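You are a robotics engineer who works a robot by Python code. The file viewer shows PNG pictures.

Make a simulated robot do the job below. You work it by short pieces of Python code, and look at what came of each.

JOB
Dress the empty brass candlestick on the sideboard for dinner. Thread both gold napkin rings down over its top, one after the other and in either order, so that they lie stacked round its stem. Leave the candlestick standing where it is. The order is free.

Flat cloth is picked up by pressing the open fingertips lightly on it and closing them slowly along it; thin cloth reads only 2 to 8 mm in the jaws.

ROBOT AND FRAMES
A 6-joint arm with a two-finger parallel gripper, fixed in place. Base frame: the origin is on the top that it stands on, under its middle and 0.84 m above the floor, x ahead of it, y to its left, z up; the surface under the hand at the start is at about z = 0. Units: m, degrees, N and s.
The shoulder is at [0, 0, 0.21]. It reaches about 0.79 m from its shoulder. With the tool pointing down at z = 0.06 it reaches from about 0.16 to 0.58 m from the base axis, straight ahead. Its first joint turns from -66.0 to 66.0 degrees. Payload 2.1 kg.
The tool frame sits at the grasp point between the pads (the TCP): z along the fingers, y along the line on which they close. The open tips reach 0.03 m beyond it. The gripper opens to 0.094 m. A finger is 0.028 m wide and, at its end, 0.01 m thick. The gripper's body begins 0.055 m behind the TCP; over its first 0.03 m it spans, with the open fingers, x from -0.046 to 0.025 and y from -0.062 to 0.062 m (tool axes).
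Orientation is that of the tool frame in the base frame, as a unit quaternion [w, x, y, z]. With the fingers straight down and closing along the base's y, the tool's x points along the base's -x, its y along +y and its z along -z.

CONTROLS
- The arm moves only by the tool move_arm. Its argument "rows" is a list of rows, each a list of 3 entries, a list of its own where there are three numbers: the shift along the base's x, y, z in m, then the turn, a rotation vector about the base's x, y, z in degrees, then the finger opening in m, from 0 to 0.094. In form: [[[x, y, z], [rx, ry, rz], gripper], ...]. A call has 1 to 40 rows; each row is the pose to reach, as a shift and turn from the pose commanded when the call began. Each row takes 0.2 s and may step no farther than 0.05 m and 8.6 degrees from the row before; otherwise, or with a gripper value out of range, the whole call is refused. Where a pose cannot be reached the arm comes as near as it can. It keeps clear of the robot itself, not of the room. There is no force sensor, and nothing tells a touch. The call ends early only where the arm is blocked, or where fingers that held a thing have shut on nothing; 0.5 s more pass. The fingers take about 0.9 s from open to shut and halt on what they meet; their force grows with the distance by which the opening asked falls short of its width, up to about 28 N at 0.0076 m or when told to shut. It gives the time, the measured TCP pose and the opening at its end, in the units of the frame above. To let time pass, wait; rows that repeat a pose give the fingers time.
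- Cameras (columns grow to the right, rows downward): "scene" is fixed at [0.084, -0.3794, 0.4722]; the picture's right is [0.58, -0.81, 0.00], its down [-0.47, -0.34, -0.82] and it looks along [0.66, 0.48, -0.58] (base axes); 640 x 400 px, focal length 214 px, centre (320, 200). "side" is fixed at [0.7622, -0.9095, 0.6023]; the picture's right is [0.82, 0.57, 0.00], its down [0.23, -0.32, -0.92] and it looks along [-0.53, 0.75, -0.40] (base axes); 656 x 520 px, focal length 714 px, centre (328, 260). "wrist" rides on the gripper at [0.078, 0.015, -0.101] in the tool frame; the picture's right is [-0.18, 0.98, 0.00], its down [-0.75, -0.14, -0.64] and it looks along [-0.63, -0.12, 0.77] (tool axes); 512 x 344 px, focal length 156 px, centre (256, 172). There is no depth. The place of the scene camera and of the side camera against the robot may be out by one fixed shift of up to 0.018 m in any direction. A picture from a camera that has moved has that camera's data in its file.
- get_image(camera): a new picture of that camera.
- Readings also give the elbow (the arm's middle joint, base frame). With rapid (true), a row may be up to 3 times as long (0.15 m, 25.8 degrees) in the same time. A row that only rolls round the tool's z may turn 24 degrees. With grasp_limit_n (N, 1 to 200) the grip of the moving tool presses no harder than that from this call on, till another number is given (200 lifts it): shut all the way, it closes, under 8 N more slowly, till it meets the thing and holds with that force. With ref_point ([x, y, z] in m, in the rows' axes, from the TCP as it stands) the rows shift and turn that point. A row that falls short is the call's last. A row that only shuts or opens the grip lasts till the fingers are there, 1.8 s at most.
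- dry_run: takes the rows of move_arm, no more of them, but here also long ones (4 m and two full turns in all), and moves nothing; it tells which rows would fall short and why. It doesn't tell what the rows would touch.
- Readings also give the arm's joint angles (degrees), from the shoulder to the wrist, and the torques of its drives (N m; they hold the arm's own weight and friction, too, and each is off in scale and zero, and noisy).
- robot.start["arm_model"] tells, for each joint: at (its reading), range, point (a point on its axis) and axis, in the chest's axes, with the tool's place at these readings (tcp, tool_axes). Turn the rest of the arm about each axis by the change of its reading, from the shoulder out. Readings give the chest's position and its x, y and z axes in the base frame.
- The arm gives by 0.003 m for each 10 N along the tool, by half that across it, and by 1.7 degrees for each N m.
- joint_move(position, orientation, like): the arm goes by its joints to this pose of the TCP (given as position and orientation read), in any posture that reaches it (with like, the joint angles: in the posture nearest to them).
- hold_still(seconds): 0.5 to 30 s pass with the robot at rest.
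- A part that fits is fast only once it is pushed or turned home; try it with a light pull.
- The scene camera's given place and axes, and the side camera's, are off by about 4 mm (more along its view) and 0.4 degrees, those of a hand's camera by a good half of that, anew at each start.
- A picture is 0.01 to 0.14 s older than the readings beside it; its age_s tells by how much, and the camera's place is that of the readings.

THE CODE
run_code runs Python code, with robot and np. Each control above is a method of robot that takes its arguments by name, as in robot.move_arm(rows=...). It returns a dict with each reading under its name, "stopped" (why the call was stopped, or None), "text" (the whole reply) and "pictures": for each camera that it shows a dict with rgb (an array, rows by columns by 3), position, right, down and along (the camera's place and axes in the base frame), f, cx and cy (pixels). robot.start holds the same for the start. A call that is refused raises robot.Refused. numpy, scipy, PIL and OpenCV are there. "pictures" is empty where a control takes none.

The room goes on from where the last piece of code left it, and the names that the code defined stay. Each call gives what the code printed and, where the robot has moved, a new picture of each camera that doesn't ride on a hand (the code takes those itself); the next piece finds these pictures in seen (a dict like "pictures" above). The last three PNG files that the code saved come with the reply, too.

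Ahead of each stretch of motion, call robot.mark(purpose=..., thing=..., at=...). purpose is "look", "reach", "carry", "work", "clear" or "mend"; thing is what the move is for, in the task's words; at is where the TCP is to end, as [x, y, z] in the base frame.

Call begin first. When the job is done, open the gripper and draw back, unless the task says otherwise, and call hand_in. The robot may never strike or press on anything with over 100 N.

Request:
begin()

```text
The code runs in /workdir/runs/start0.
clock: 0.0
position: [0.2928, -0.0291, 0.4097]
orientation: [0.0, 0.0, 1.0, -0.001]
grip_width: 0.0942
joint angles: [5.6, -1.9, 0.0, 54.0, -0.1, 90.0, -5.6]
joint torques: [0.35, -5.34, 0.4, -6.04, -0.03, 0.0, -0.04]
elbow: [-0.0108, 0.0019, 0.4598]
chest position: [-0.0007, -0.0007, 0.209]
chest axes: [[1.0, -0.0002, 0.0], [0.0002, 1.0, 0.0], [0.0, 0.0, 1.0]]
at 0 s; pictures: scene, side
```

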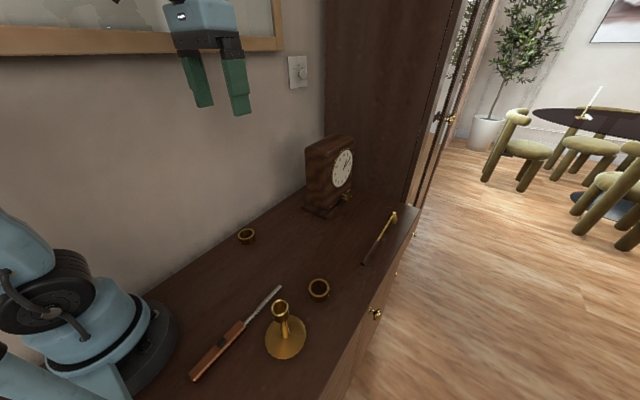

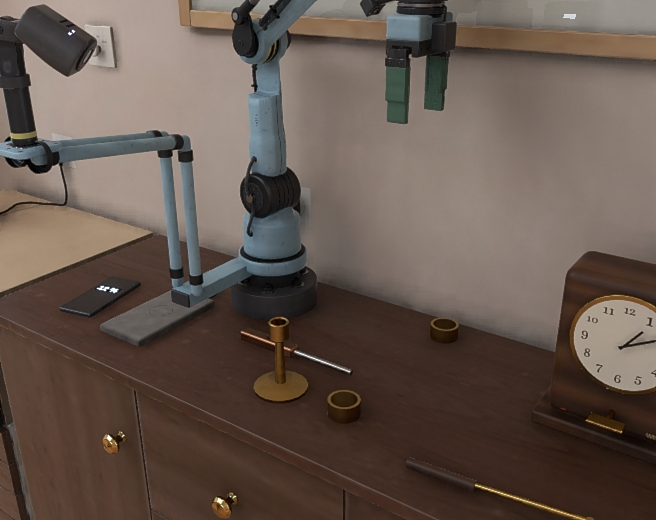

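```python
import numpy as np, cv2
from PIL import Image
print(robot.start.keys())
print(robot.start['arm_model'])
P={}
for c in ['scene','side','wrist']:
    r=robot.get_image(camera=c)
    P[c]=r['pictures'][c]
    print({k:v for k,v in P[c].items() if k!='rgb'})
print(r['text'])
def crop(p,box,s,name):
    im=Image.fromarray(p['rgb']).crop(box); im=im.resize((im.width*s,im.height*s),Image.BICUBIC); im.save(name)
crop(P['scene'],(220,210,360,370),7,'a.png')
crop(P['side'],(235,300,475,440),5,'b.png')
crop(P['wrist'],(0,0,512,344),2,'c.png')
```

```text
dict_keys(['stopped', 'text', 'clock', 'position', 'orientation', 'grip_width', 'joint angles', 'joint torques', 'elbow', 'chest position', 'chest axes', 'pictures', 'arm_model'])
{'at': [5.62, -1.91, 0.0, 54.05, -0.06, 89.97, -5.59], 'range': [[-64.0, 64.0], [-52.0, 84.0], [0.0, 0.0], [28.0, 167.0], [-164.0, 164.0], [-115.0, 115.0], [-172.0, 172.0]], 'point': [[0.0, 0.0, -0.11], [0.0, 0.0, 0.0], [-0.0025, 0.0002, 0.075], [-0.0083, 0.0008, 0.2499], [0.1931, -0.019, 0.3966], [0.2927, -0.0288, 0.3966], [0.2927, -0.0289, 0.3356]], 'axis': [[0.0, 0.0, -1.0], [0.0, 0.0, 0.0], [0.0, 0.0, 0.0], [0.0, 0.0, 0.0], [0.9952, -0.0979, 0.0], [0.0979, 0.9952, -0.001], [0.0004, -0.001, -1.0]], 'slides': [False, False, False, False, False, False, False], 'tcp': [0.2927, -0.029, 0.2006], 'tool_axes': [[-1.0, 0.0005, -0.0004], [0.0005, 1.0, -0.001], [0.0004, -0.001, -1.0]]}
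{'position': array([ 0.084 , -0.3794,  0.4722]), 'right': array([ 0.5846, -0.8113,  0.    ]), 'down': array([-0.4695, -0.3383, -0.8156]), 'along': array([ 0.6617,  0.4768, -0.5787]), 'f': 214.5, 'cx': 320.0, 'cy': 200.0, 'age_s': 0.039}
{'position': array([ 0.7622, -0.9095,  0.6023]), 'right': array([0.8188, 0.5741, 0.    ]), 'down': array([ 0.2269, -0.3237, -0.9185]), 'along': array([-0.5273,  0.7521, -0.3953]), 'f': 714.3, 'cx': 328.0, 'cy': 260.0, 'age_s': 0.042}
{'position': array([ 0.2138, -0.0136,  0.5113]), 'right': array([0.1843, 0.9829, 0.    ]), 'down': array([ 0.7529, -0.1412,  0.6429]), 'along': array([ 0.6319, -0.1184, -0.766 ]), 'f': 155.6, 'cx': 256.0, 'cy': 172.0, 'age_s': 0.051}
taken
at 0 s; pictures: a.png, b.png, c.png
```

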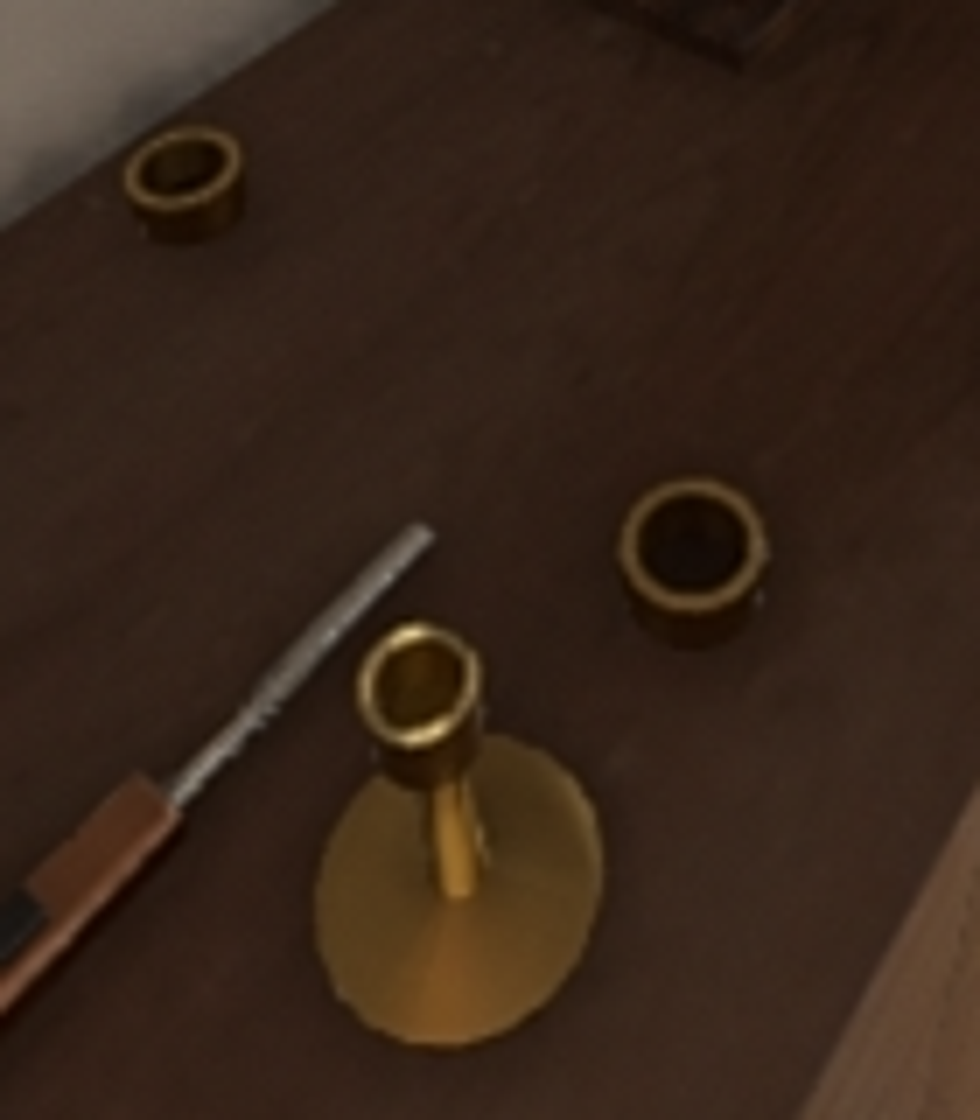

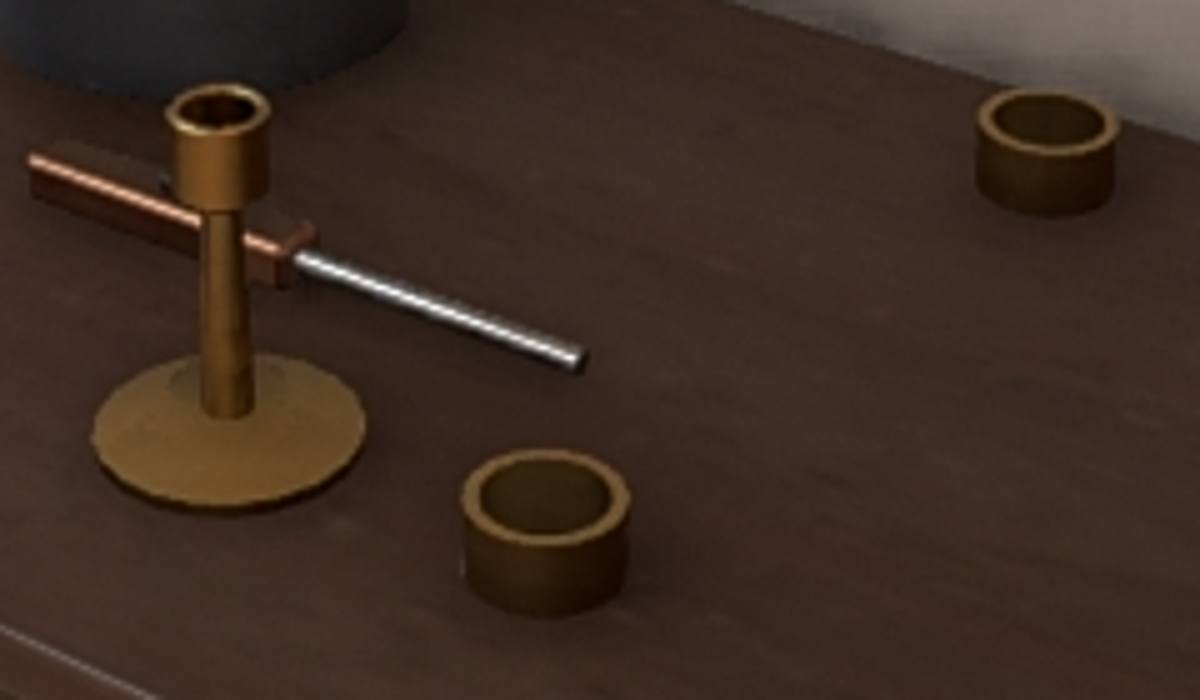

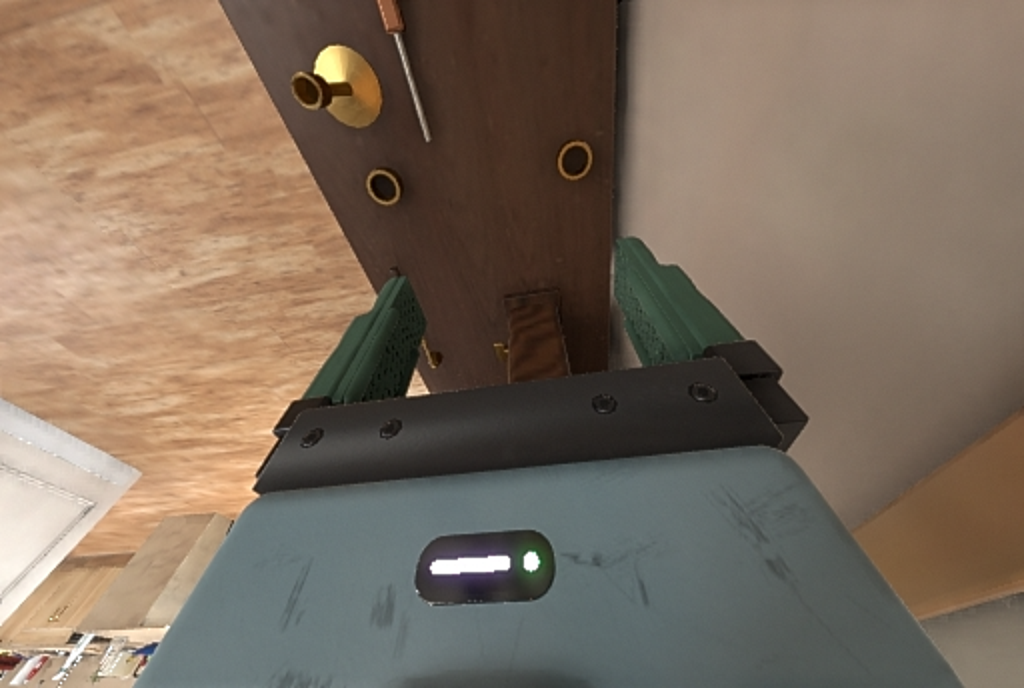

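```python
def ray(p,u,v):
    d=p['along']+p['right']*(u-p['cx'])/p['f']+p['down']*(v-p['cy'])/p['f']
    return np.array(p['position']),d/np.linalg.norm(d)
def proj(p,X):
    d=np.asarray(X)-p['position']; z=d@p['along']
    return np.stack([p['cx']+p['f']*(d@p['right'])/z,p['cy']+p['f']*(d@p['down'])/z],-1)
def tri(rs):
    A=np.zeros((3,3));b=np.zeros(3)
    for o,d in rs:
        M=np.eye(3)-np.outer(d,d);A+=M;b+=M@o
    X=np.linalg.solve(A,b)
    return X,[round(float(np.linalg.norm(np.cross(X-o,d))),4) for o,d in rs]
def onz(p,u,v,z):
    o,d=ray(p,u,v);return o+d*(z-o[2])/d[2]
np.set_printoptions(precision=4,suppress=True)
obs={'top':[(220+419/7,210+683/7),(235+218.5/5,300+109/5),(307/2,90/2)],
'A':[(220+693/7,210+545/7),(235+546/5,300+497/5),(383/2,187/2)],
'B':[(220+184/7,210+167/7),(235+1048/5,300+121/5),(575/2,160/2)],
'base':[(220+459/7,210+891/7),(235+229/5,300+430/5),(348/2,86/2)]}
for k,o in obs.items():
    rs=[ray(P[c],*uv) for c,uv in zip(['scene','side','wrist'],o)]
    print(k,tri(rs[:2]),tri(rs))
    for z in ([0.025] if k in 'AB' else [0.1,0.11] if k=='top' else [0.003]):
        print('   ',[onz(P[c],*uv,z) for c,uv in zip(['scene','side','wrist'],o)])
crop(P['wrist'],(130,10,310,120),6,'c.png')
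crop(P['side'],(360,0,480,140),6,'b.png')
crop(P['scene'],(150,0,270,130),6,'a.png')
```

```text
top (array([ 0.1946, -0.2192,  0.1248]), [0.0013, 0.0013]) (array([ 0.1893, -0.2139,  0.1204]), [0.0077, 0.0005, 0.0077])
    [array([ 0.2034, -0.2064,  0.1   ]), array([ 0.1653, -0.1853,  0.1   ]), array([ 0.1807, -0.2209,  0.1   ])]
    [array([ 0.2002, -0.2111,  0.11  ]), array([ 0.1772, -0.1998,  0.11  ]), array([ 0.1815, -0.2159,  0.11  ])]
A (array([ 0.3055, -0.2175,  0.0373]), [0.0012, 0.0012]) (array([ 0.2999, -0.2145,  0.0339]), [0.0075, 0.0024, 0.0091])
    [array([ 0.3126, -0.2118,  0.025 ]), array([ 0.2955, -0.2042,  0.025 ]), array([ 0.2921, -0.2164,  0.025 ])]
B (array([0.3219, 0.0526, 0.0383]), [0.001, 0.001]) (array([0.3165, 0.055 , 0.0357]), [0.006, 0.0046, 0.0096])
    [array([0.3284, 0.0645, 0.025 ]), array([0.3113, 0.0772, 0.025 ]), array([0.3089, 0.056 , 0.025 ])]
base (array([ 0.194 , -0.2187,  0.0173]), [0.0008, 0.0008]) (array([ 0.188 , -0.2146,  0.0133]), [0.0076, 0.0016, 0.0087])
    [array([ 0.198 , -0.2129,  0.003 ]), array([ 0.18  , -0.2029,  0.003 ]), array([ 0.1788, -0.2168,  0.003 ])]
at 0 s; pictures: c.png, b.png, a.png
```

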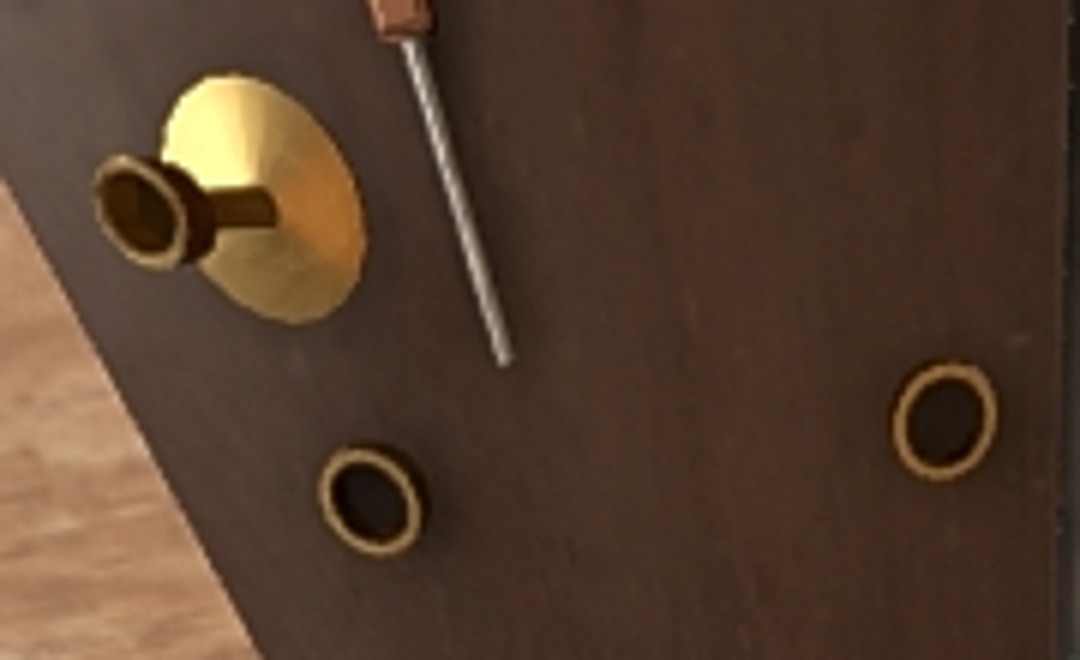

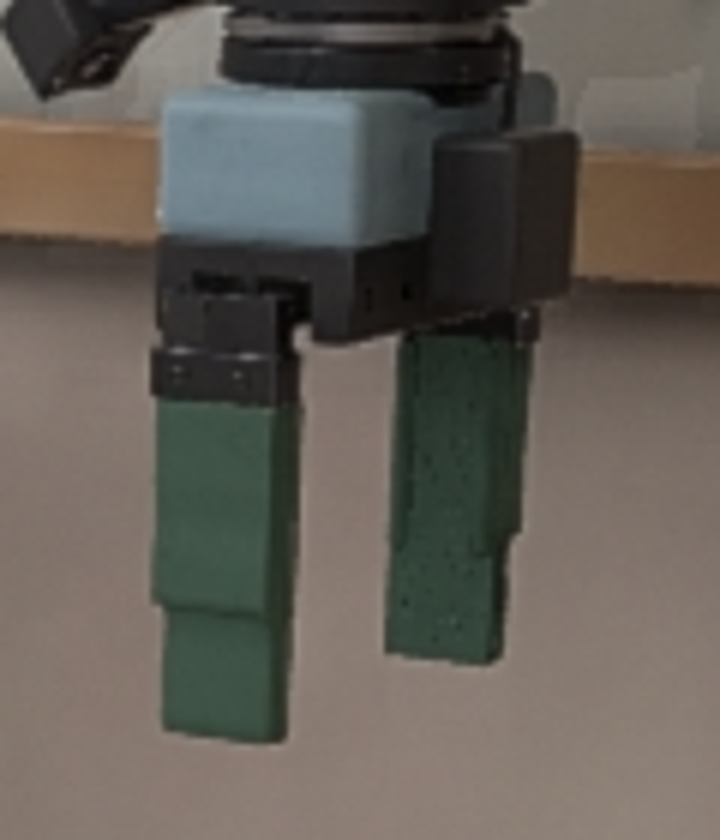

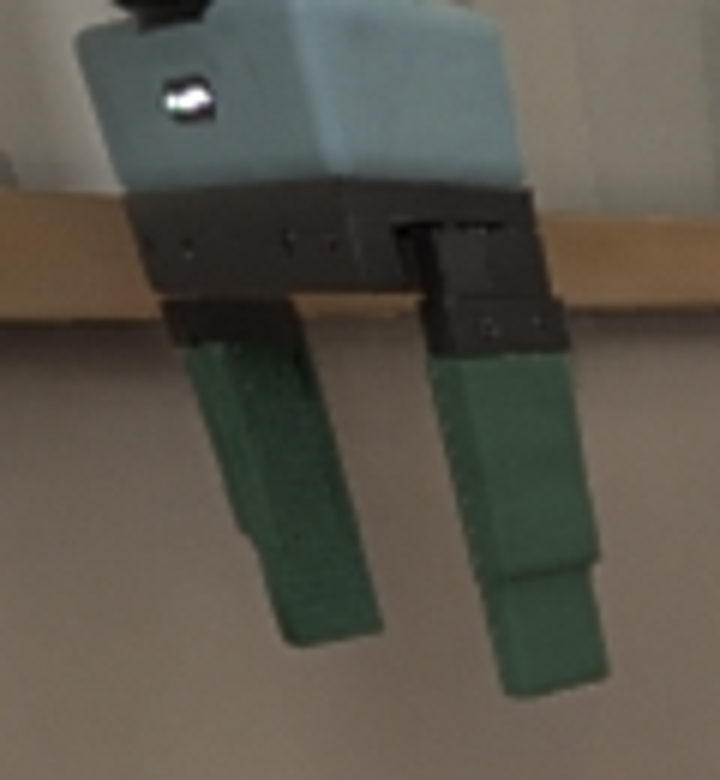

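```python
for sc,sd,tr in [((555,685),(226,733),(0.2928,-0.0291-0.052,0.3797)),((333,636),(444,655),(0.2928,-0.0291+0.052,0.3797))]:
    X,e=tri([ray(P['scene'],150+sc[0]/6,sc[1]/6),ray(P['side'],360+sd[0]/6,sd[1]/6)])
    print(X,e,X-np.array(tr))
ps=P['side']
for k,X,w in [('top',[0.1946,-0.2192,0.1248],[104,95,72]),('A',[0.3055,-0.2175,0.0373],[168,130]),('B',[0.3219,0.0526,0.0383],[143,111]),('base',[0.194,-0.2187,0.0173],[274,52,42])]:
    z=(np.array(X)-ps['position'])@ps['along']
    print(k,np.array(w)/5*z/ps['f'])
# heights
for h in [0.02,0.022,0.025,0.028]:
    print(h,(proj(ps,[0.3055,-0.2175,0.0373-h])-proj(ps,[0.3055,-0.2175,0.0373]))*5)
# wall
for uv in [(616/2,60/2),(612/2,200/2),(609/2,350/2)]: print('edge',onz(P['wrist'],*uv,0))
for n,uv in [('lighter tip',(428/2,140/2)),('clock',(505/2,295/2)),('clock',(557/2,290/2))]: print(n,onz(P['wrist'],*uv,0.01))
crop(P['side'],(0,0,656,520),2,'b.png')
crop(P['scene'],(0,0,640,400),2,'a.png')
```

```text
[ 0.2941 -0.0808  0.3919] [0.0028, 0.0028] [0.0013 0.0003 0.0122]
[0.2948 0.0229 0.3915] [0.0034, 0.0034] [0.002  0.     0.0118]
top [0.0293 0.0268 0.0203]
A [0.0463 0.0358]
B [0.0472 0.0366]
base [0.0806 0.0153 0.0124]
0.02 [-0.6741 60.5747]
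0.022 [-0.7409 66.5791]
0.025 [-0.841  75.5679]
0.028 [-0.9408 84.5352]
edge [0.2162 0.1145 0.    ]
edge [0.3786 0.1127 0.    ]
edge [0.6914 0.1121 0.    ]
lighter tip [ 0.2512 -0.1365  0.01  ]
clock [ 0.5081 -0.082   0.01  ]
clock [0.5154 0.014  0.01  ]
at 0 s; pictures: b.png, a.png
```

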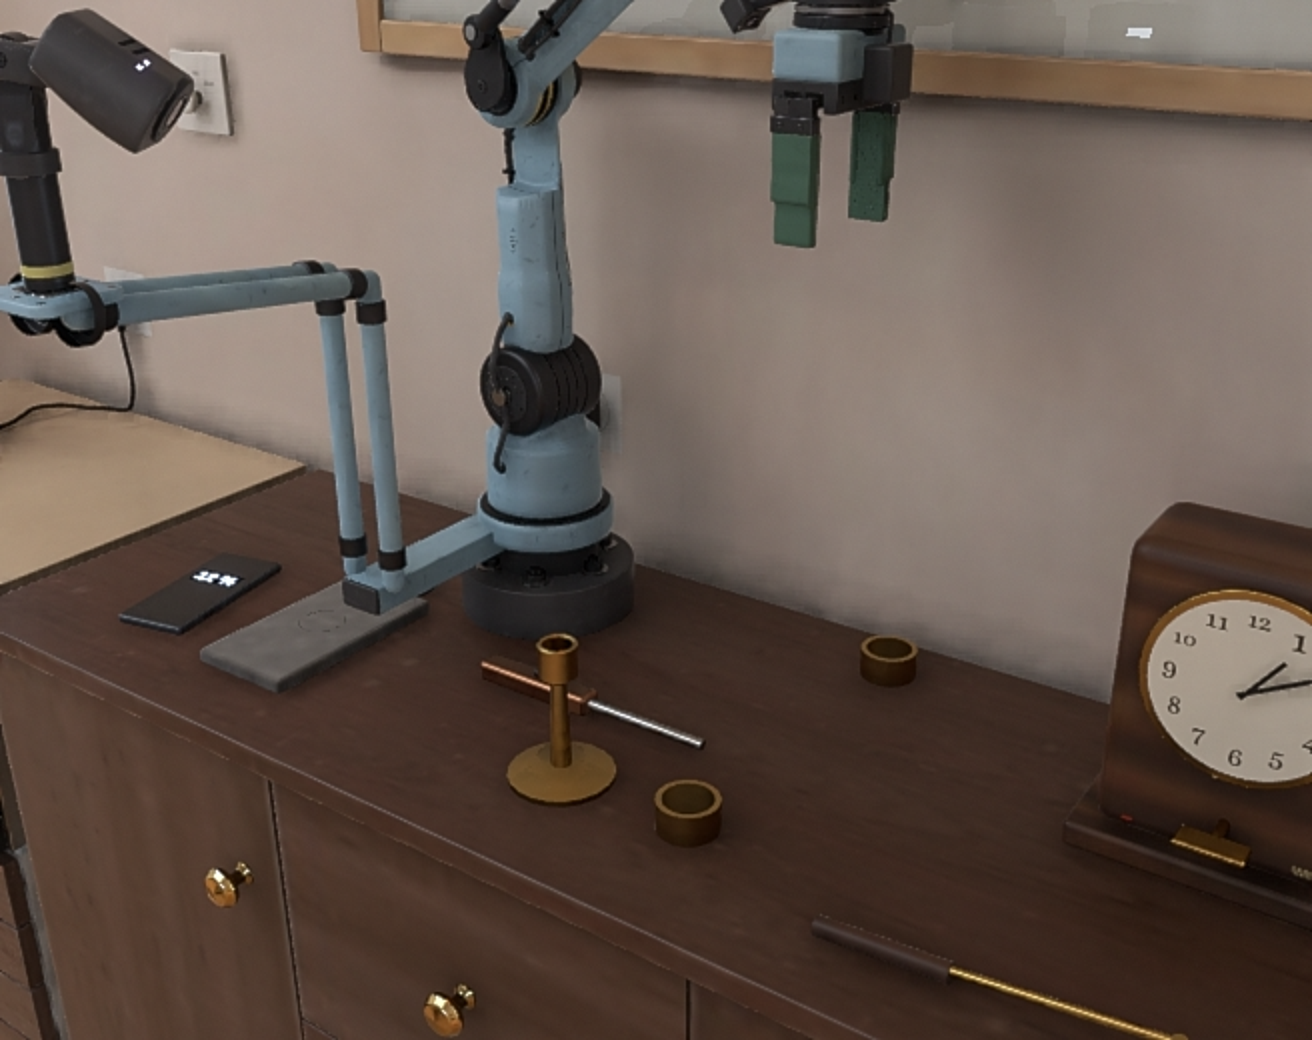

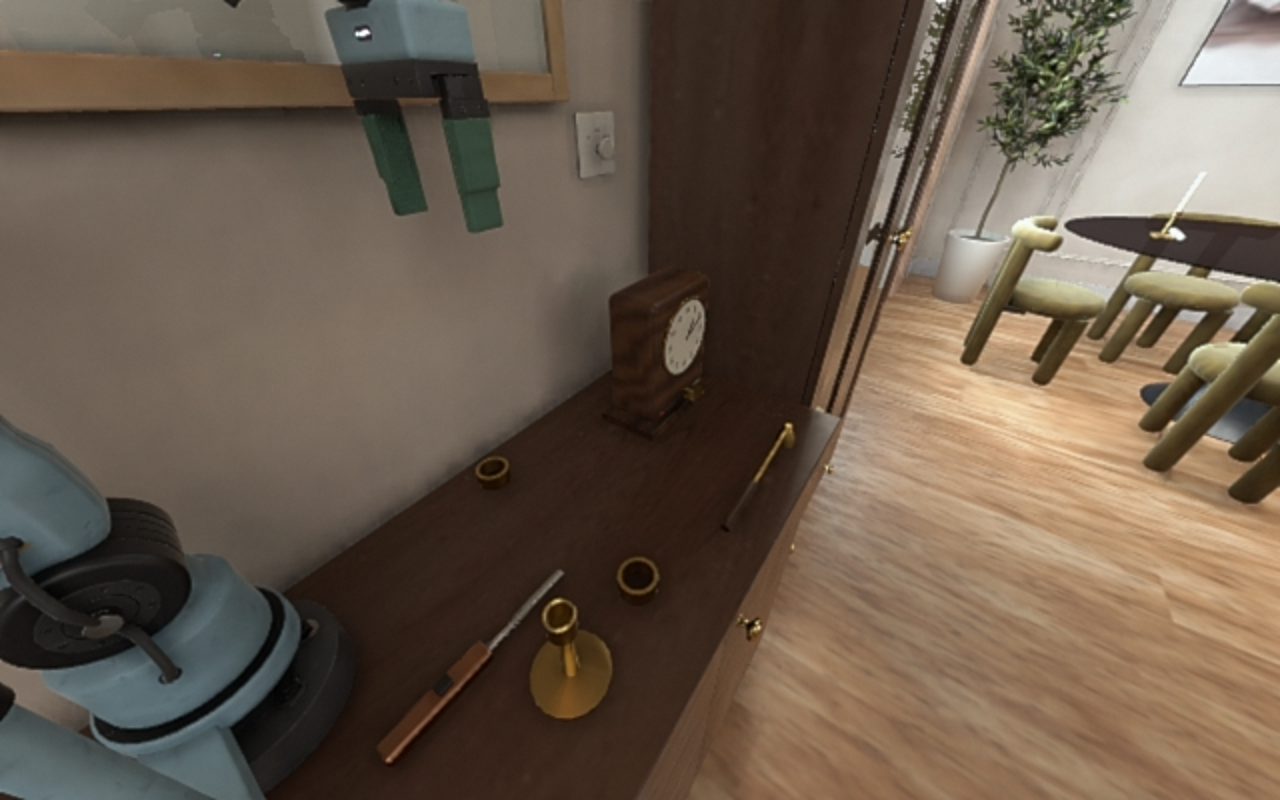

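```python
from scipy.spatial.transform import Rotation as Rot
from scipy.optimize import least_squares
P0=dict(P)
cmd={'p':np.array([0.2928,-0.0291,0.4097]),'yaw':0.0,'g':0.094}
def ease(n,a=0.3):
    t=np.linspace(0,1,2001); v=np.minimum(1,np.minimum(t,1-t)/a); v=np.sin(v*np.pi/2)**2*0.5+v*0.5
    s=np.cumsum(v); s=(s-s[0])/(s[-1]-s[0]); return np.interp(np.arange(1,n+1)/n,t,s)
def bez(pts,s):
    pts=[np.array(p,float) for p in pts]
    tt=np.linspace(0,1,400)[:,None]; q=[p[None]+0*tt for p in pts]
    while len(q)>1: q=[a*(1-tt)+b*tt for a,b in zip(q[:-1],q[1:])]
    c=q[0]; L=np.r_[0,np.cumsum(np.linalg.norm(np.diff(c,axis=0),axis=1))]
    return np.stack([np.interp(s*L[-1],L,c[:,i]) for i in range(3)],1)
def plan(pts,n,yaw=None,g=None,a=0.3):
    yaw=cmd['yaw'] if yaw is None else yaw; g=cmd['g'] if g is None else g
    s=ease(n,a); X=bez([cmd['p']]+list(pts),s)
    rows=[[[float(v) for v in x-cmd['p']],[0,0,float((yaw-cmd['yaw'])*k)],float(cmd['g']+(g-cmd['g'])*k)] for x,k in zip(X,s)]
    return rows,{'p':np.array(pts[-1],float),'yaw':yaw,'g':g},X
def run(pl,**kw):
    r=robot.move_arm(rows=pl[0],**kw); print(r['text'])
    if r['stopped'] is None: cmd.update(pl[1])
    else: print('STOPPED',r['stopped'])
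    return r
# frame's lower edge / back edge of the top as lines along x
def yz(pa,uva,pb,uvb):
    o1,d1=ray(pa,*uva);o2,d2=ray(pb,*uvb)
    t=np.linalg.solve(np.array([d1[1:],-d2[1:]]).T,o2[1:]-o1[1:]);return o1[1:]+t[0]*d1[1:]
print('frame lower',yz(P['scene'],(100,54.5),P['side'],(550,55)))
print('back edge',yz(P['scene'],(200,257),P['side'],(500,336)))
pl=plan([(0.298,-0.217,0.25),(0.298,-0.217,0.10)],15,yaw=90,g=0.072,a=0.27)
print(pl[2]); print(robot.dry_run(rows=pl[0])['text'])
print(robot.dry_run(rows=[[list(np.array(p)-cmd['p']),[0,0,90],0.07] for p in [(0.298,-0.217,0.04),(0.187,-0.218,0.18),(0.187,-0.218,0.06),(0.187,-0.218,0.18),(0.315,0.054,0.04)]])['text'])
```

```text
frame lower [0.1725 0.4631]
back edge [0.0942 0.0241]
[[ 0.2929 -0.0314  0.4078]
 [ 0.2931 -0.0401  0.4002]
 [ 0.2936 -0.0566  0.3855]
 [ 0.2942 -0.079   0.3642]
 [ 0.2948 -0.1028  0.3398]
 [ 0.2955 -0.1254  0.3142]
 [ 0.296  -0.1465  0.2874]
 [ 0.2966 -0.1658  0.2593]
 [ 0.2971 -0.1828  0.2298]
 [ 0.2974 -0.1971  0.1988]
 [ 0.2977 -0.2079  0.1665]
 [ 0.2979 -0.2143  0.1363]
 [ 0.298  -0.2166  0.1144]
 [ 0.298  -0.217   0.1029]
 [ 0.298  -0.217   0.1   ]]
every row is in reach
every row is in reach
at 0 s; pictures: scene, side
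```

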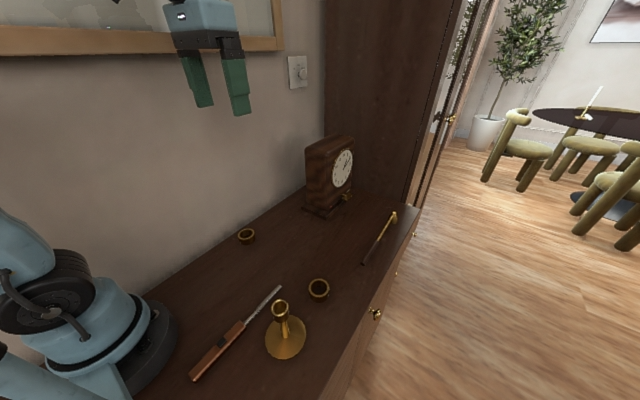

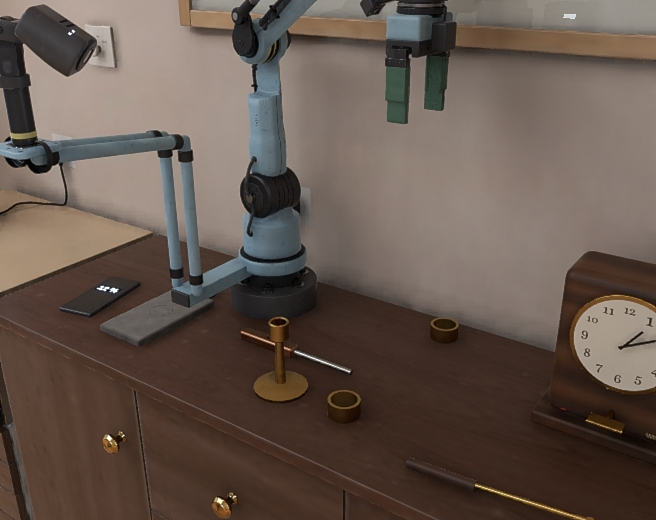

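```python
def snap(n=4):
    out={}
    for c in ['scene','side','wrist']:
        ps=[robot.get_image(camera=c)['pictures'][c] for _ in range(n)]
        p=dict(ps[-1]); p['rgb']=np.mean([q['rgb'].astype(float) for q in ps],0).round().astype(np.uint8); out[c]=p
    return out
S0=snap(); R0=robot.start
robot.mark(purpose='reach',thing='gold napkin ring near the candlestick',at=[0.298,-0.217,0.043])
R1=run(pl)
S1=snap()
crop(S1['wrist'],(0,0,512,344),2,'c.png')
print({k:v for k,v in S1['wrist'].items() if k!='rgb'})
```

```text
clock: 3.6
position: [0.2981, -0.2147, 0.1009]
orientation: [-0.002, 0.708, -0.706, 0.001]
grip_width: 0.0708
joint angles: [36.1, 16.1, 0.0, 127.7, 0.1, 89.9, -126.1]
joint torques: [0.33, -8.35, 0.52, -6.3, -0.06, -0.04, 0.0]
elbow: [0.0567, -0.0402, 0.4487]
joints allow a turn about the tool's z of: [290.0, -40.0]
chest position: [-0.0007, -0.0007, 0.209]
chest axes: [[1.0, 0.0, 0.0], [0.0, 1.0, 0.0], [0.0, 0.0, 1.0]]
{'position': array([ 0.2803, -0.2942,  0.2026]), 'right': array([-0.9832,  0.1825, -0.0032]), 'down': array([0.1377, 0.7533, 0.643 ]), 'along': array([ 0.1198,  0.6318, -0.7658]), 'f': 155.6, 'cx': 256.0, 'cy': 172.0, 'age_s': 0.04}
at 4 s; pictures: scene, side, c.png
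```

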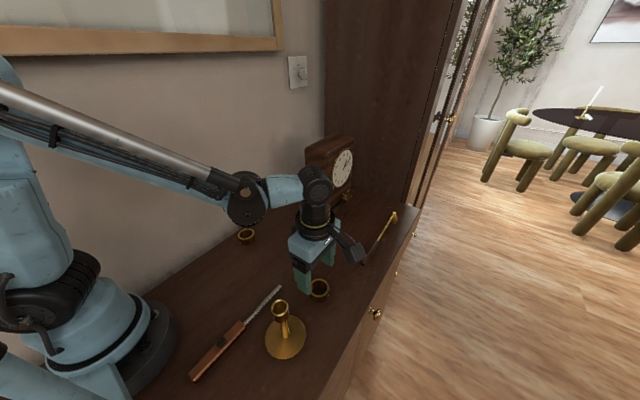

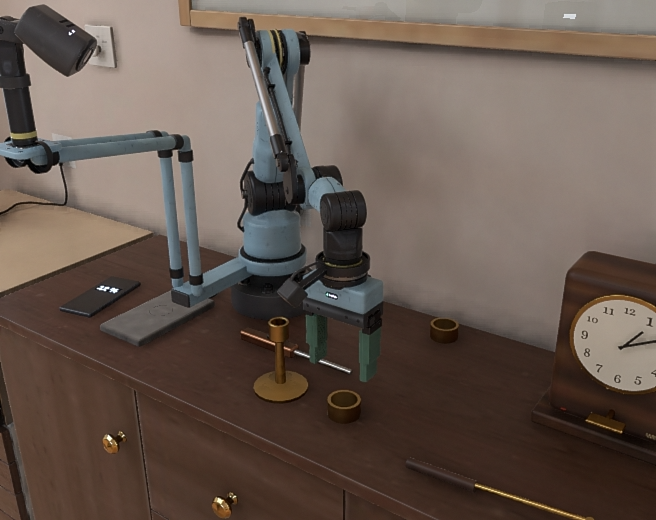

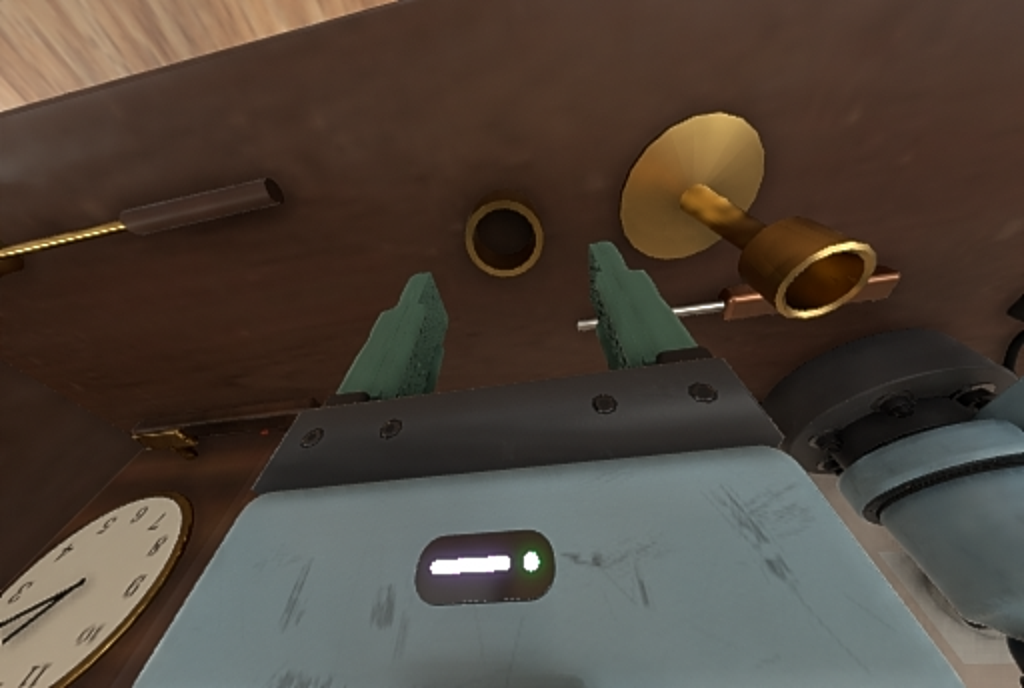

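```python
from scipy.ndimage import map_coordinates, gaussian_filter1d
def circ(c,r,th): return np.stack([c[0]+r*np.cos(th),c[1]+r*np.sin(th),c[2]+0*th],1)
def rect(p,c,half,res=0.0001):
    xs=np.arange(-half,half,res)+res/2
    X,Y=np.meshgrid(c[0]+xs,c[1]-xs); uv=proj(p,np.stack([X,Y,0*X+c[2]],-1))-0.5
    return cv2.remap(p['rgb'],uv[...,0].astype(np.float32),uv[...,1].astype(np.float32),cv2.INTER_CUBIC)
def edges(p,c,r,sign,w=0.003,th=None):
    th=np.linspace(0,2*np.pi,72,endpoint=False) if th is None else th
    I=p['rgb'].astype(float); I=I[...,0]*0.5+I[...,1]*0.5
    rs=np.arange(r-w,r+w,0.00005); out=[]
    for t in th:
        X=np.stack([c[0]+rs*np.cos(t),c[1]+rs*np.sin(t),c[2]+0*rs],1); uv=proj(p,X)
        pr=map_coordinates(I,[uv[:,1]-0.5,uv[:,0]-0.5],order=3); g=sign*np.gradient(gaussian_filter1d(pr,3))
        k=g.argmax()
        if 3<k<len(rs)-4: out.append(uv[k])
    return np.array(out)
def fitc(p,uv,z):
    X=np.array([onz(p,*q,z) for q in uv])[:,:2]
    f=lambda a:np.hypot(*(X-a[:2]).T)-a[2]
    s=least_squares(f,[*X.mean(0),0.02],loss='cauchy',f_scale=0.0003)
    return s.x,np.median(abs(s.fun))
def track(p,c,r,sign,w=0.003,th=None,it=3):
    c=np.array(c,float)
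    for i in range(it):
        uv=edges(p,c,r,sign,w,th); a,e=fitc(p,uv,c[2]); c[:2]=a[:2]; r=a[2]
    return c,r,e,uv
w=S1['wrist']
cA=onz(w,252,119,0.024); cT=onz(w,413,139.5,0.112); cB=onz(w,346,93,0.004)
for n,c,r,s in [('A out',cA,0.023,-1),('A in',cA,0.018,1),('T out',cT,0.0145,-1),('T in',cT,0.011,1),('base',cB,0.04,-1)]:
    print(n,track(w,c,r,s)[:3])
Image.fromarray(np.hstack([rect(w,cA,0.03),rect(w,cT,0.03)])).save('a.png')
crop(w,(190,40,450,180),5,'c.png')
crop(S1['side'],(240,260,400,430),6,'b.png')
```

```text
A out (array([ 0.2984, -0.2249,  0.024 ]), np.float64(0.022738094042002815), np.float64(0.00011487628399052541))
A in (array([ 0.2983, -0.225 ,  0.024 ]), np.float64(0.018462714835010555), np.float64(0.00012646507014001974))
T out (array([ 0.1899, -0.2264,  0.112 ]), np.float64(0.013768295028319612), np.float64(9.956137474905098e-05))
T in (array([ 0.19  , -0.2265,  0.112 ]), np.float64(0.01083934323327648), np.float64(0.00014478236403453817))
base (array([ 0.1868, -0.2243,  0.004 ]), np.float64(0.039656451339634434), np.float64(0.00014536135293833838))
at 4 s; pictures: a.png, c.png, b.png
```

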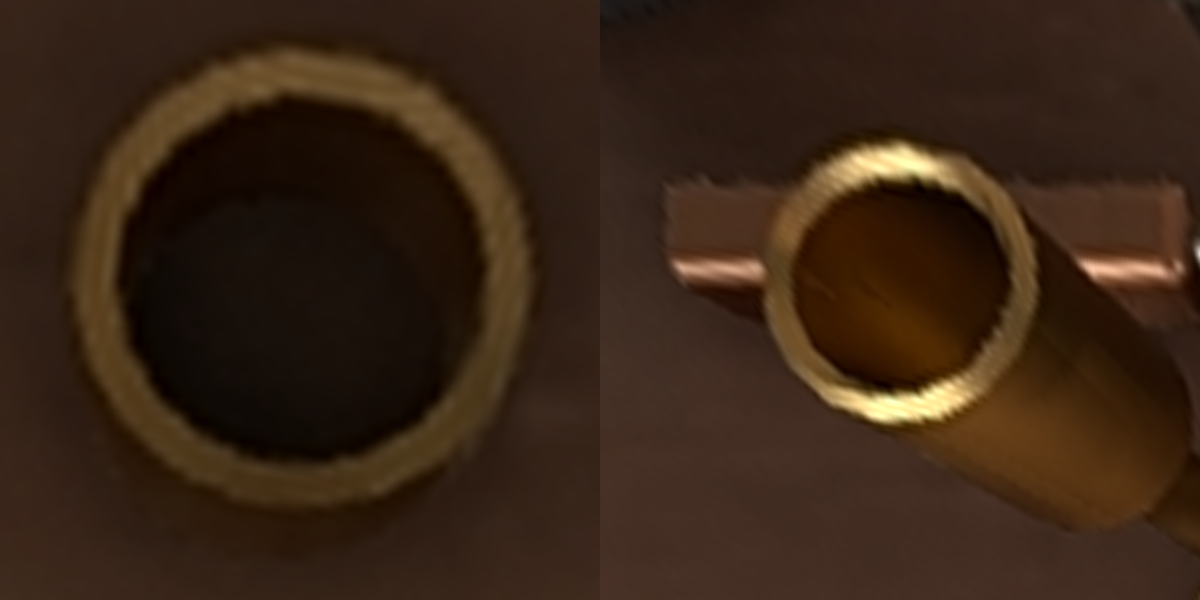

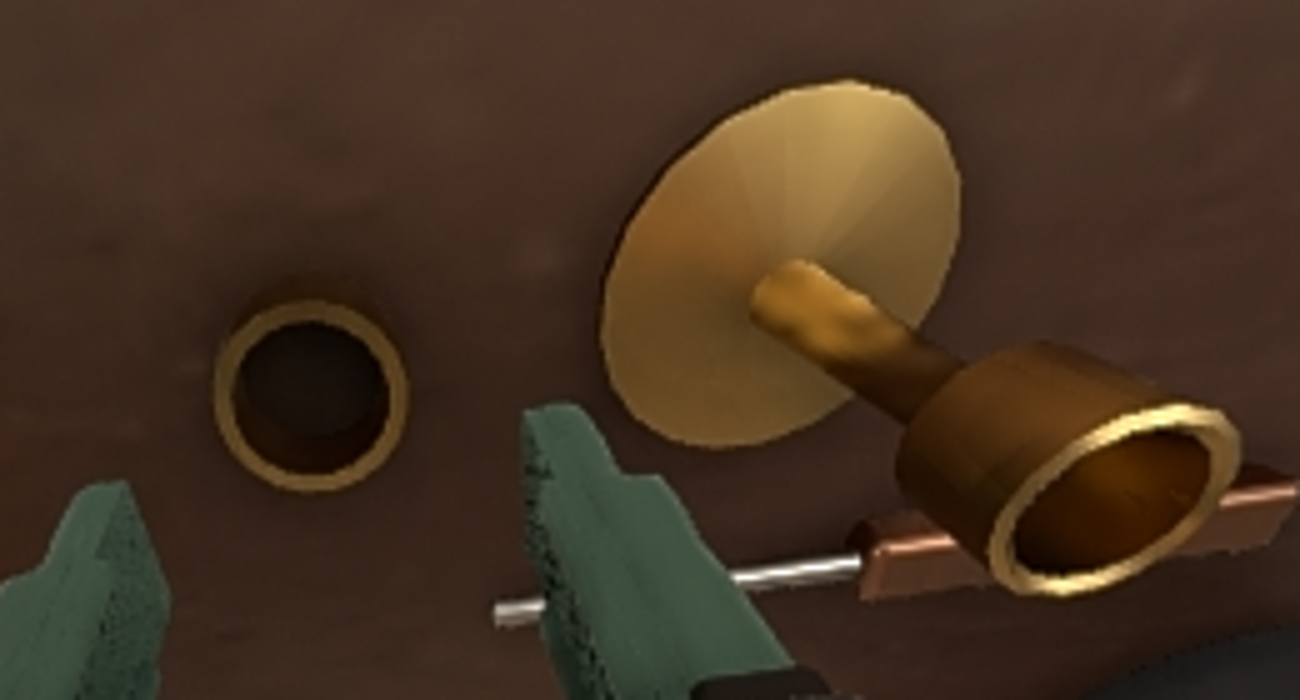

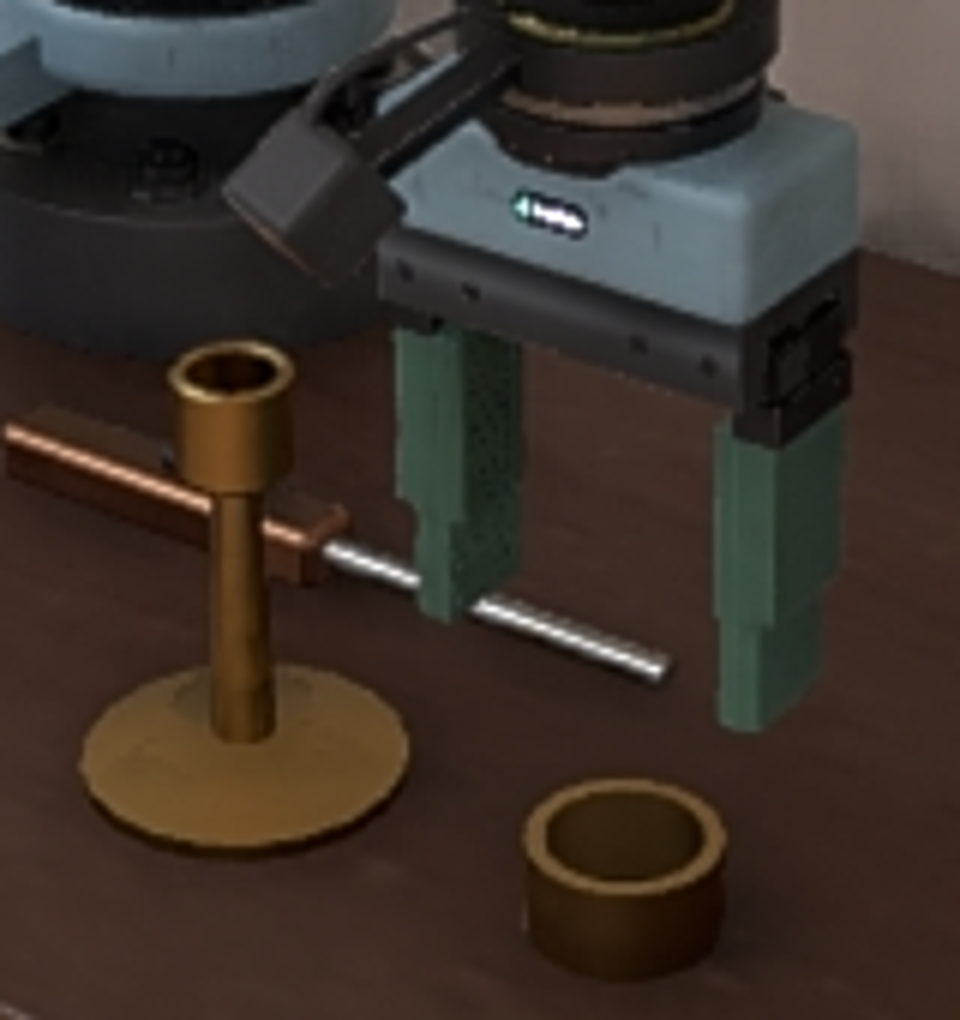

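```python
def toolR(yaw): return Rot.from_euler('z',yaw,degrees=True).as_matrix()@np.diag([-1.,1,-1])
def quatR(q): return Rot.from_quat([q[1],q[2],q[3],q[0]]).as_matrix()
for S,p,y,R in [(S0,(0.2928,-0.0291,0.4097),0,R0),(S1,(0.298,-0.217,0.10),90,R1)]:
    w=S['wrist'];T=toolR(y)
    print(T.T@(w['position']-p),T.T@w['right'],T.T@w['down'],T.T@w['along'])
    T=quatR(R['orientation']);print('  ',T.T@(w['position']-R['position']),T.T@w['right'],T.T@w['down'],T.T@w['along'])
def draw(p,box,s,segs,name=None):
    im=Image.fromarray(p['rgb']).crop(box); im=np.array(im.resize((im.width*s,im.height*s),Image.BICUBIC))
    im=(255*(im/255.)**0.7).astype(np.uint8)
    for X in segs:
        uv=(proj(p,X)-box[:2])*s-0.5
        cv2.polylines(im,[np.round(uv*16).astype(np.int32)],True,(255,0,0),1,cv2.LINE_AA,4)
    if name: Image.fromarray(im).save(name)
    return im
def tips(p,T,g,hw=0.014):
    return [np.array(p)+np.array([[hw,s*g/2,0.03],[hw,s*(g/2+0.01),0.03],[-hw,s*(g/2+0.01),0.03],[-hw,s*g/2,0.03]])@T.T for s in (1,-1)]
sg=tips(cmd['p'],toolR(90),0.0715)
draw(S1['wrist'],(180,105,330,185),8,sg,'a.png')
sh=np.array([0.005,0.003,0.012])
draw(S1['side'],(295,325,395,395),12,[s+sh for s in sg],'b.png')
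draw(S1['scene'],(280,235,350,305),14,[s+sh for s in sg],'c.png')
r=robot.get_image(camera='wrist');print({k:v for k,v in r.items() if k!='pictures'})
```

```text
[ 0.079   0.0155 -0.1016] [-0.1843  0.9829  0.    ] [-0.7529 -0.1412 -0.6429] [-0.6319 -0.1184  0.766 ]
   [ 0.079   0.0153 -0.1016] [-0.1843  0.9829 -0.002 ] [-0.7529 -0.1425 -0.6426] [-0.6319 -0.1169  0.7662]
[ 0.0772  0.0177 -0.1026] [-0.1825  0.9832  0.0032] [-0.7533 -0.1377 -0.643 ] [-0.6318 -0.1198  0.7658]
   [ 0.0793  0.0176 -0.1019] [-0.1853  0.9827 -0.0007] [-0.7538 -0.1426 -0.6413] [-0.6304 -0.1183  0.7672]
{'stopped': None, 'text': 'taken', 'taken': ''}
at 4 s; pictures: a.png, b.png, c.png
```

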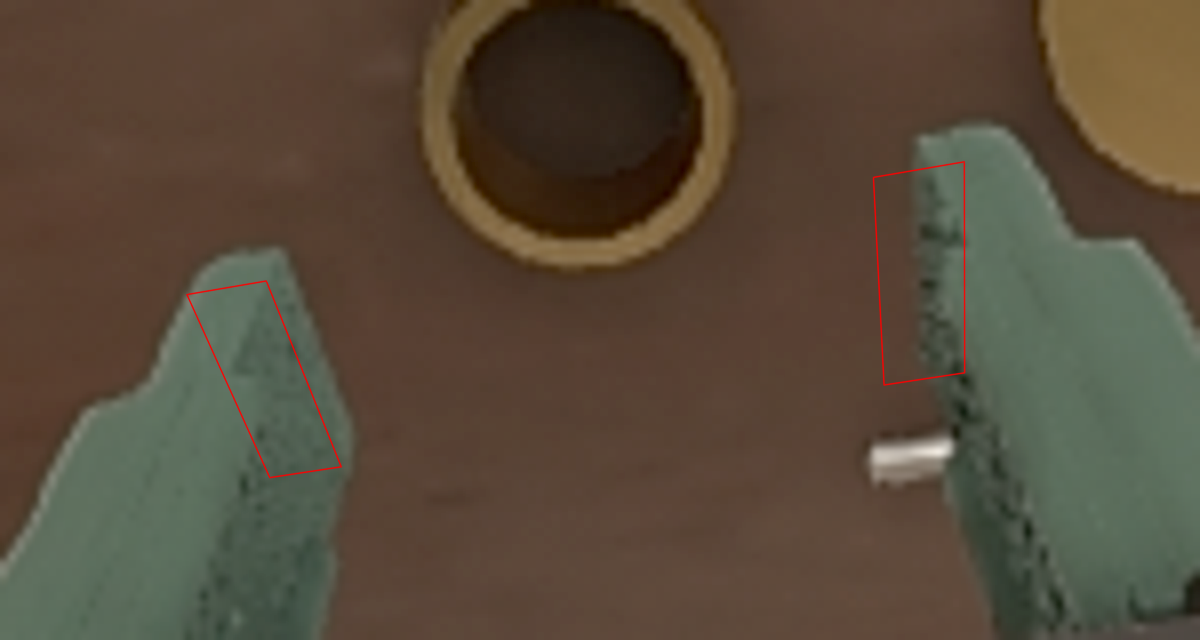

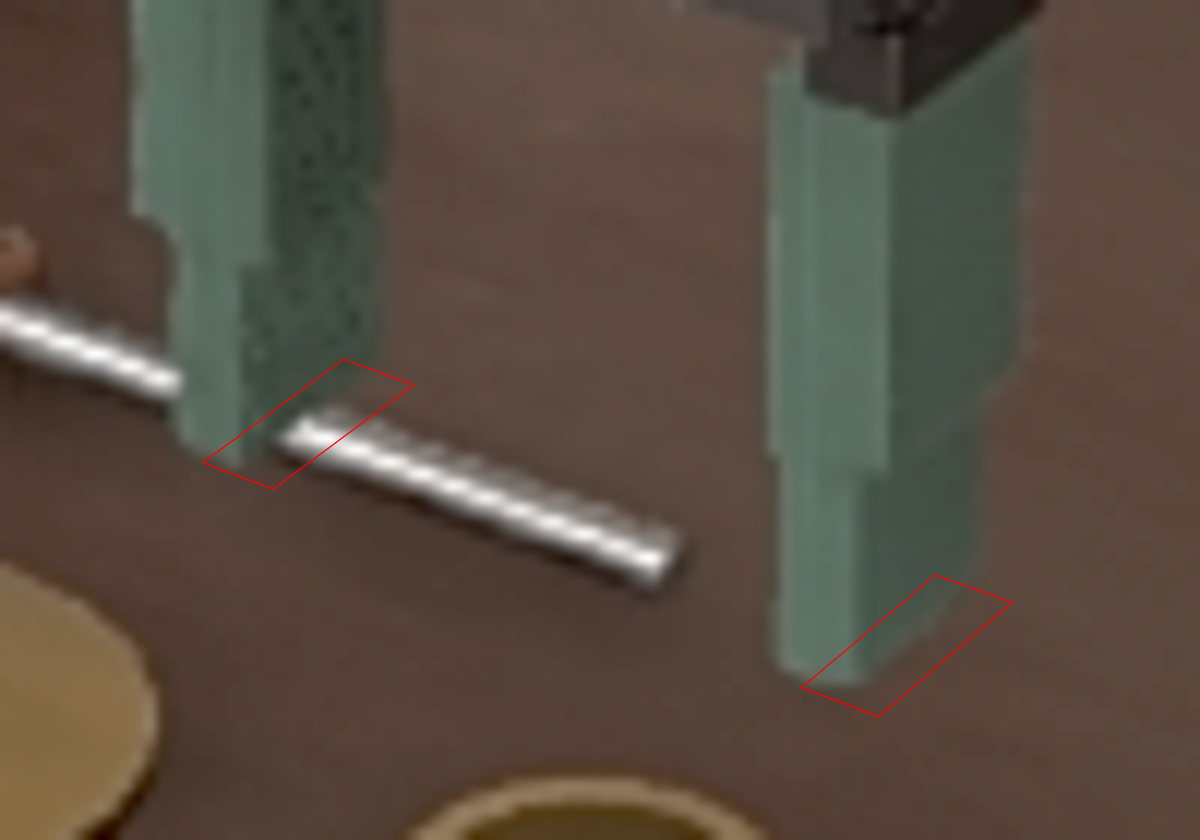

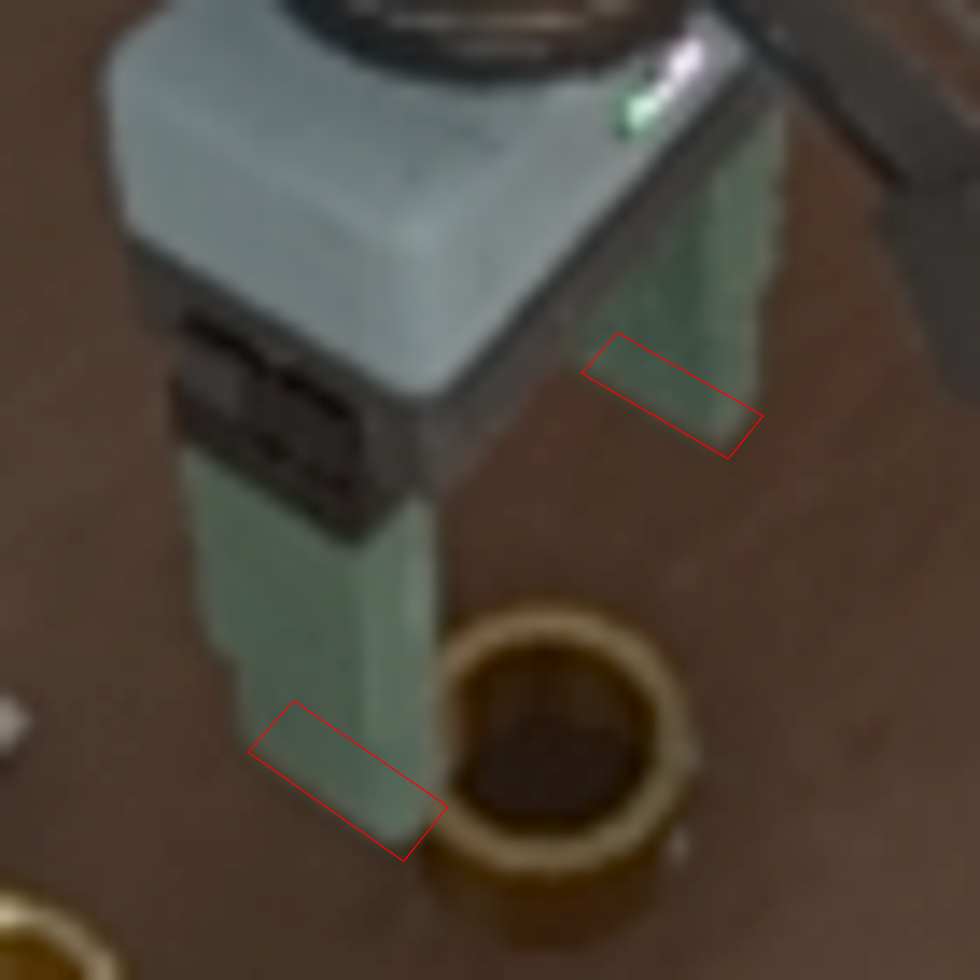

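```python
sg=tips((0.2928,-0.0291,0.4097),toolR(0),0.094)
draw(S0['wrist'],(180,105,330,185),8,sg,'a.png')
sh=np.array([0.002,0.001,0.012])
draw(S0['side'],(370,60,470,130),12,[s+sh for s in sg],'b.png')
draw(S0['scene'],(185,70,265,125),14,[s+sh for s in sg],'c.png');
```

```text
at 4 s; pictures: a.png, b.png, c.png
```

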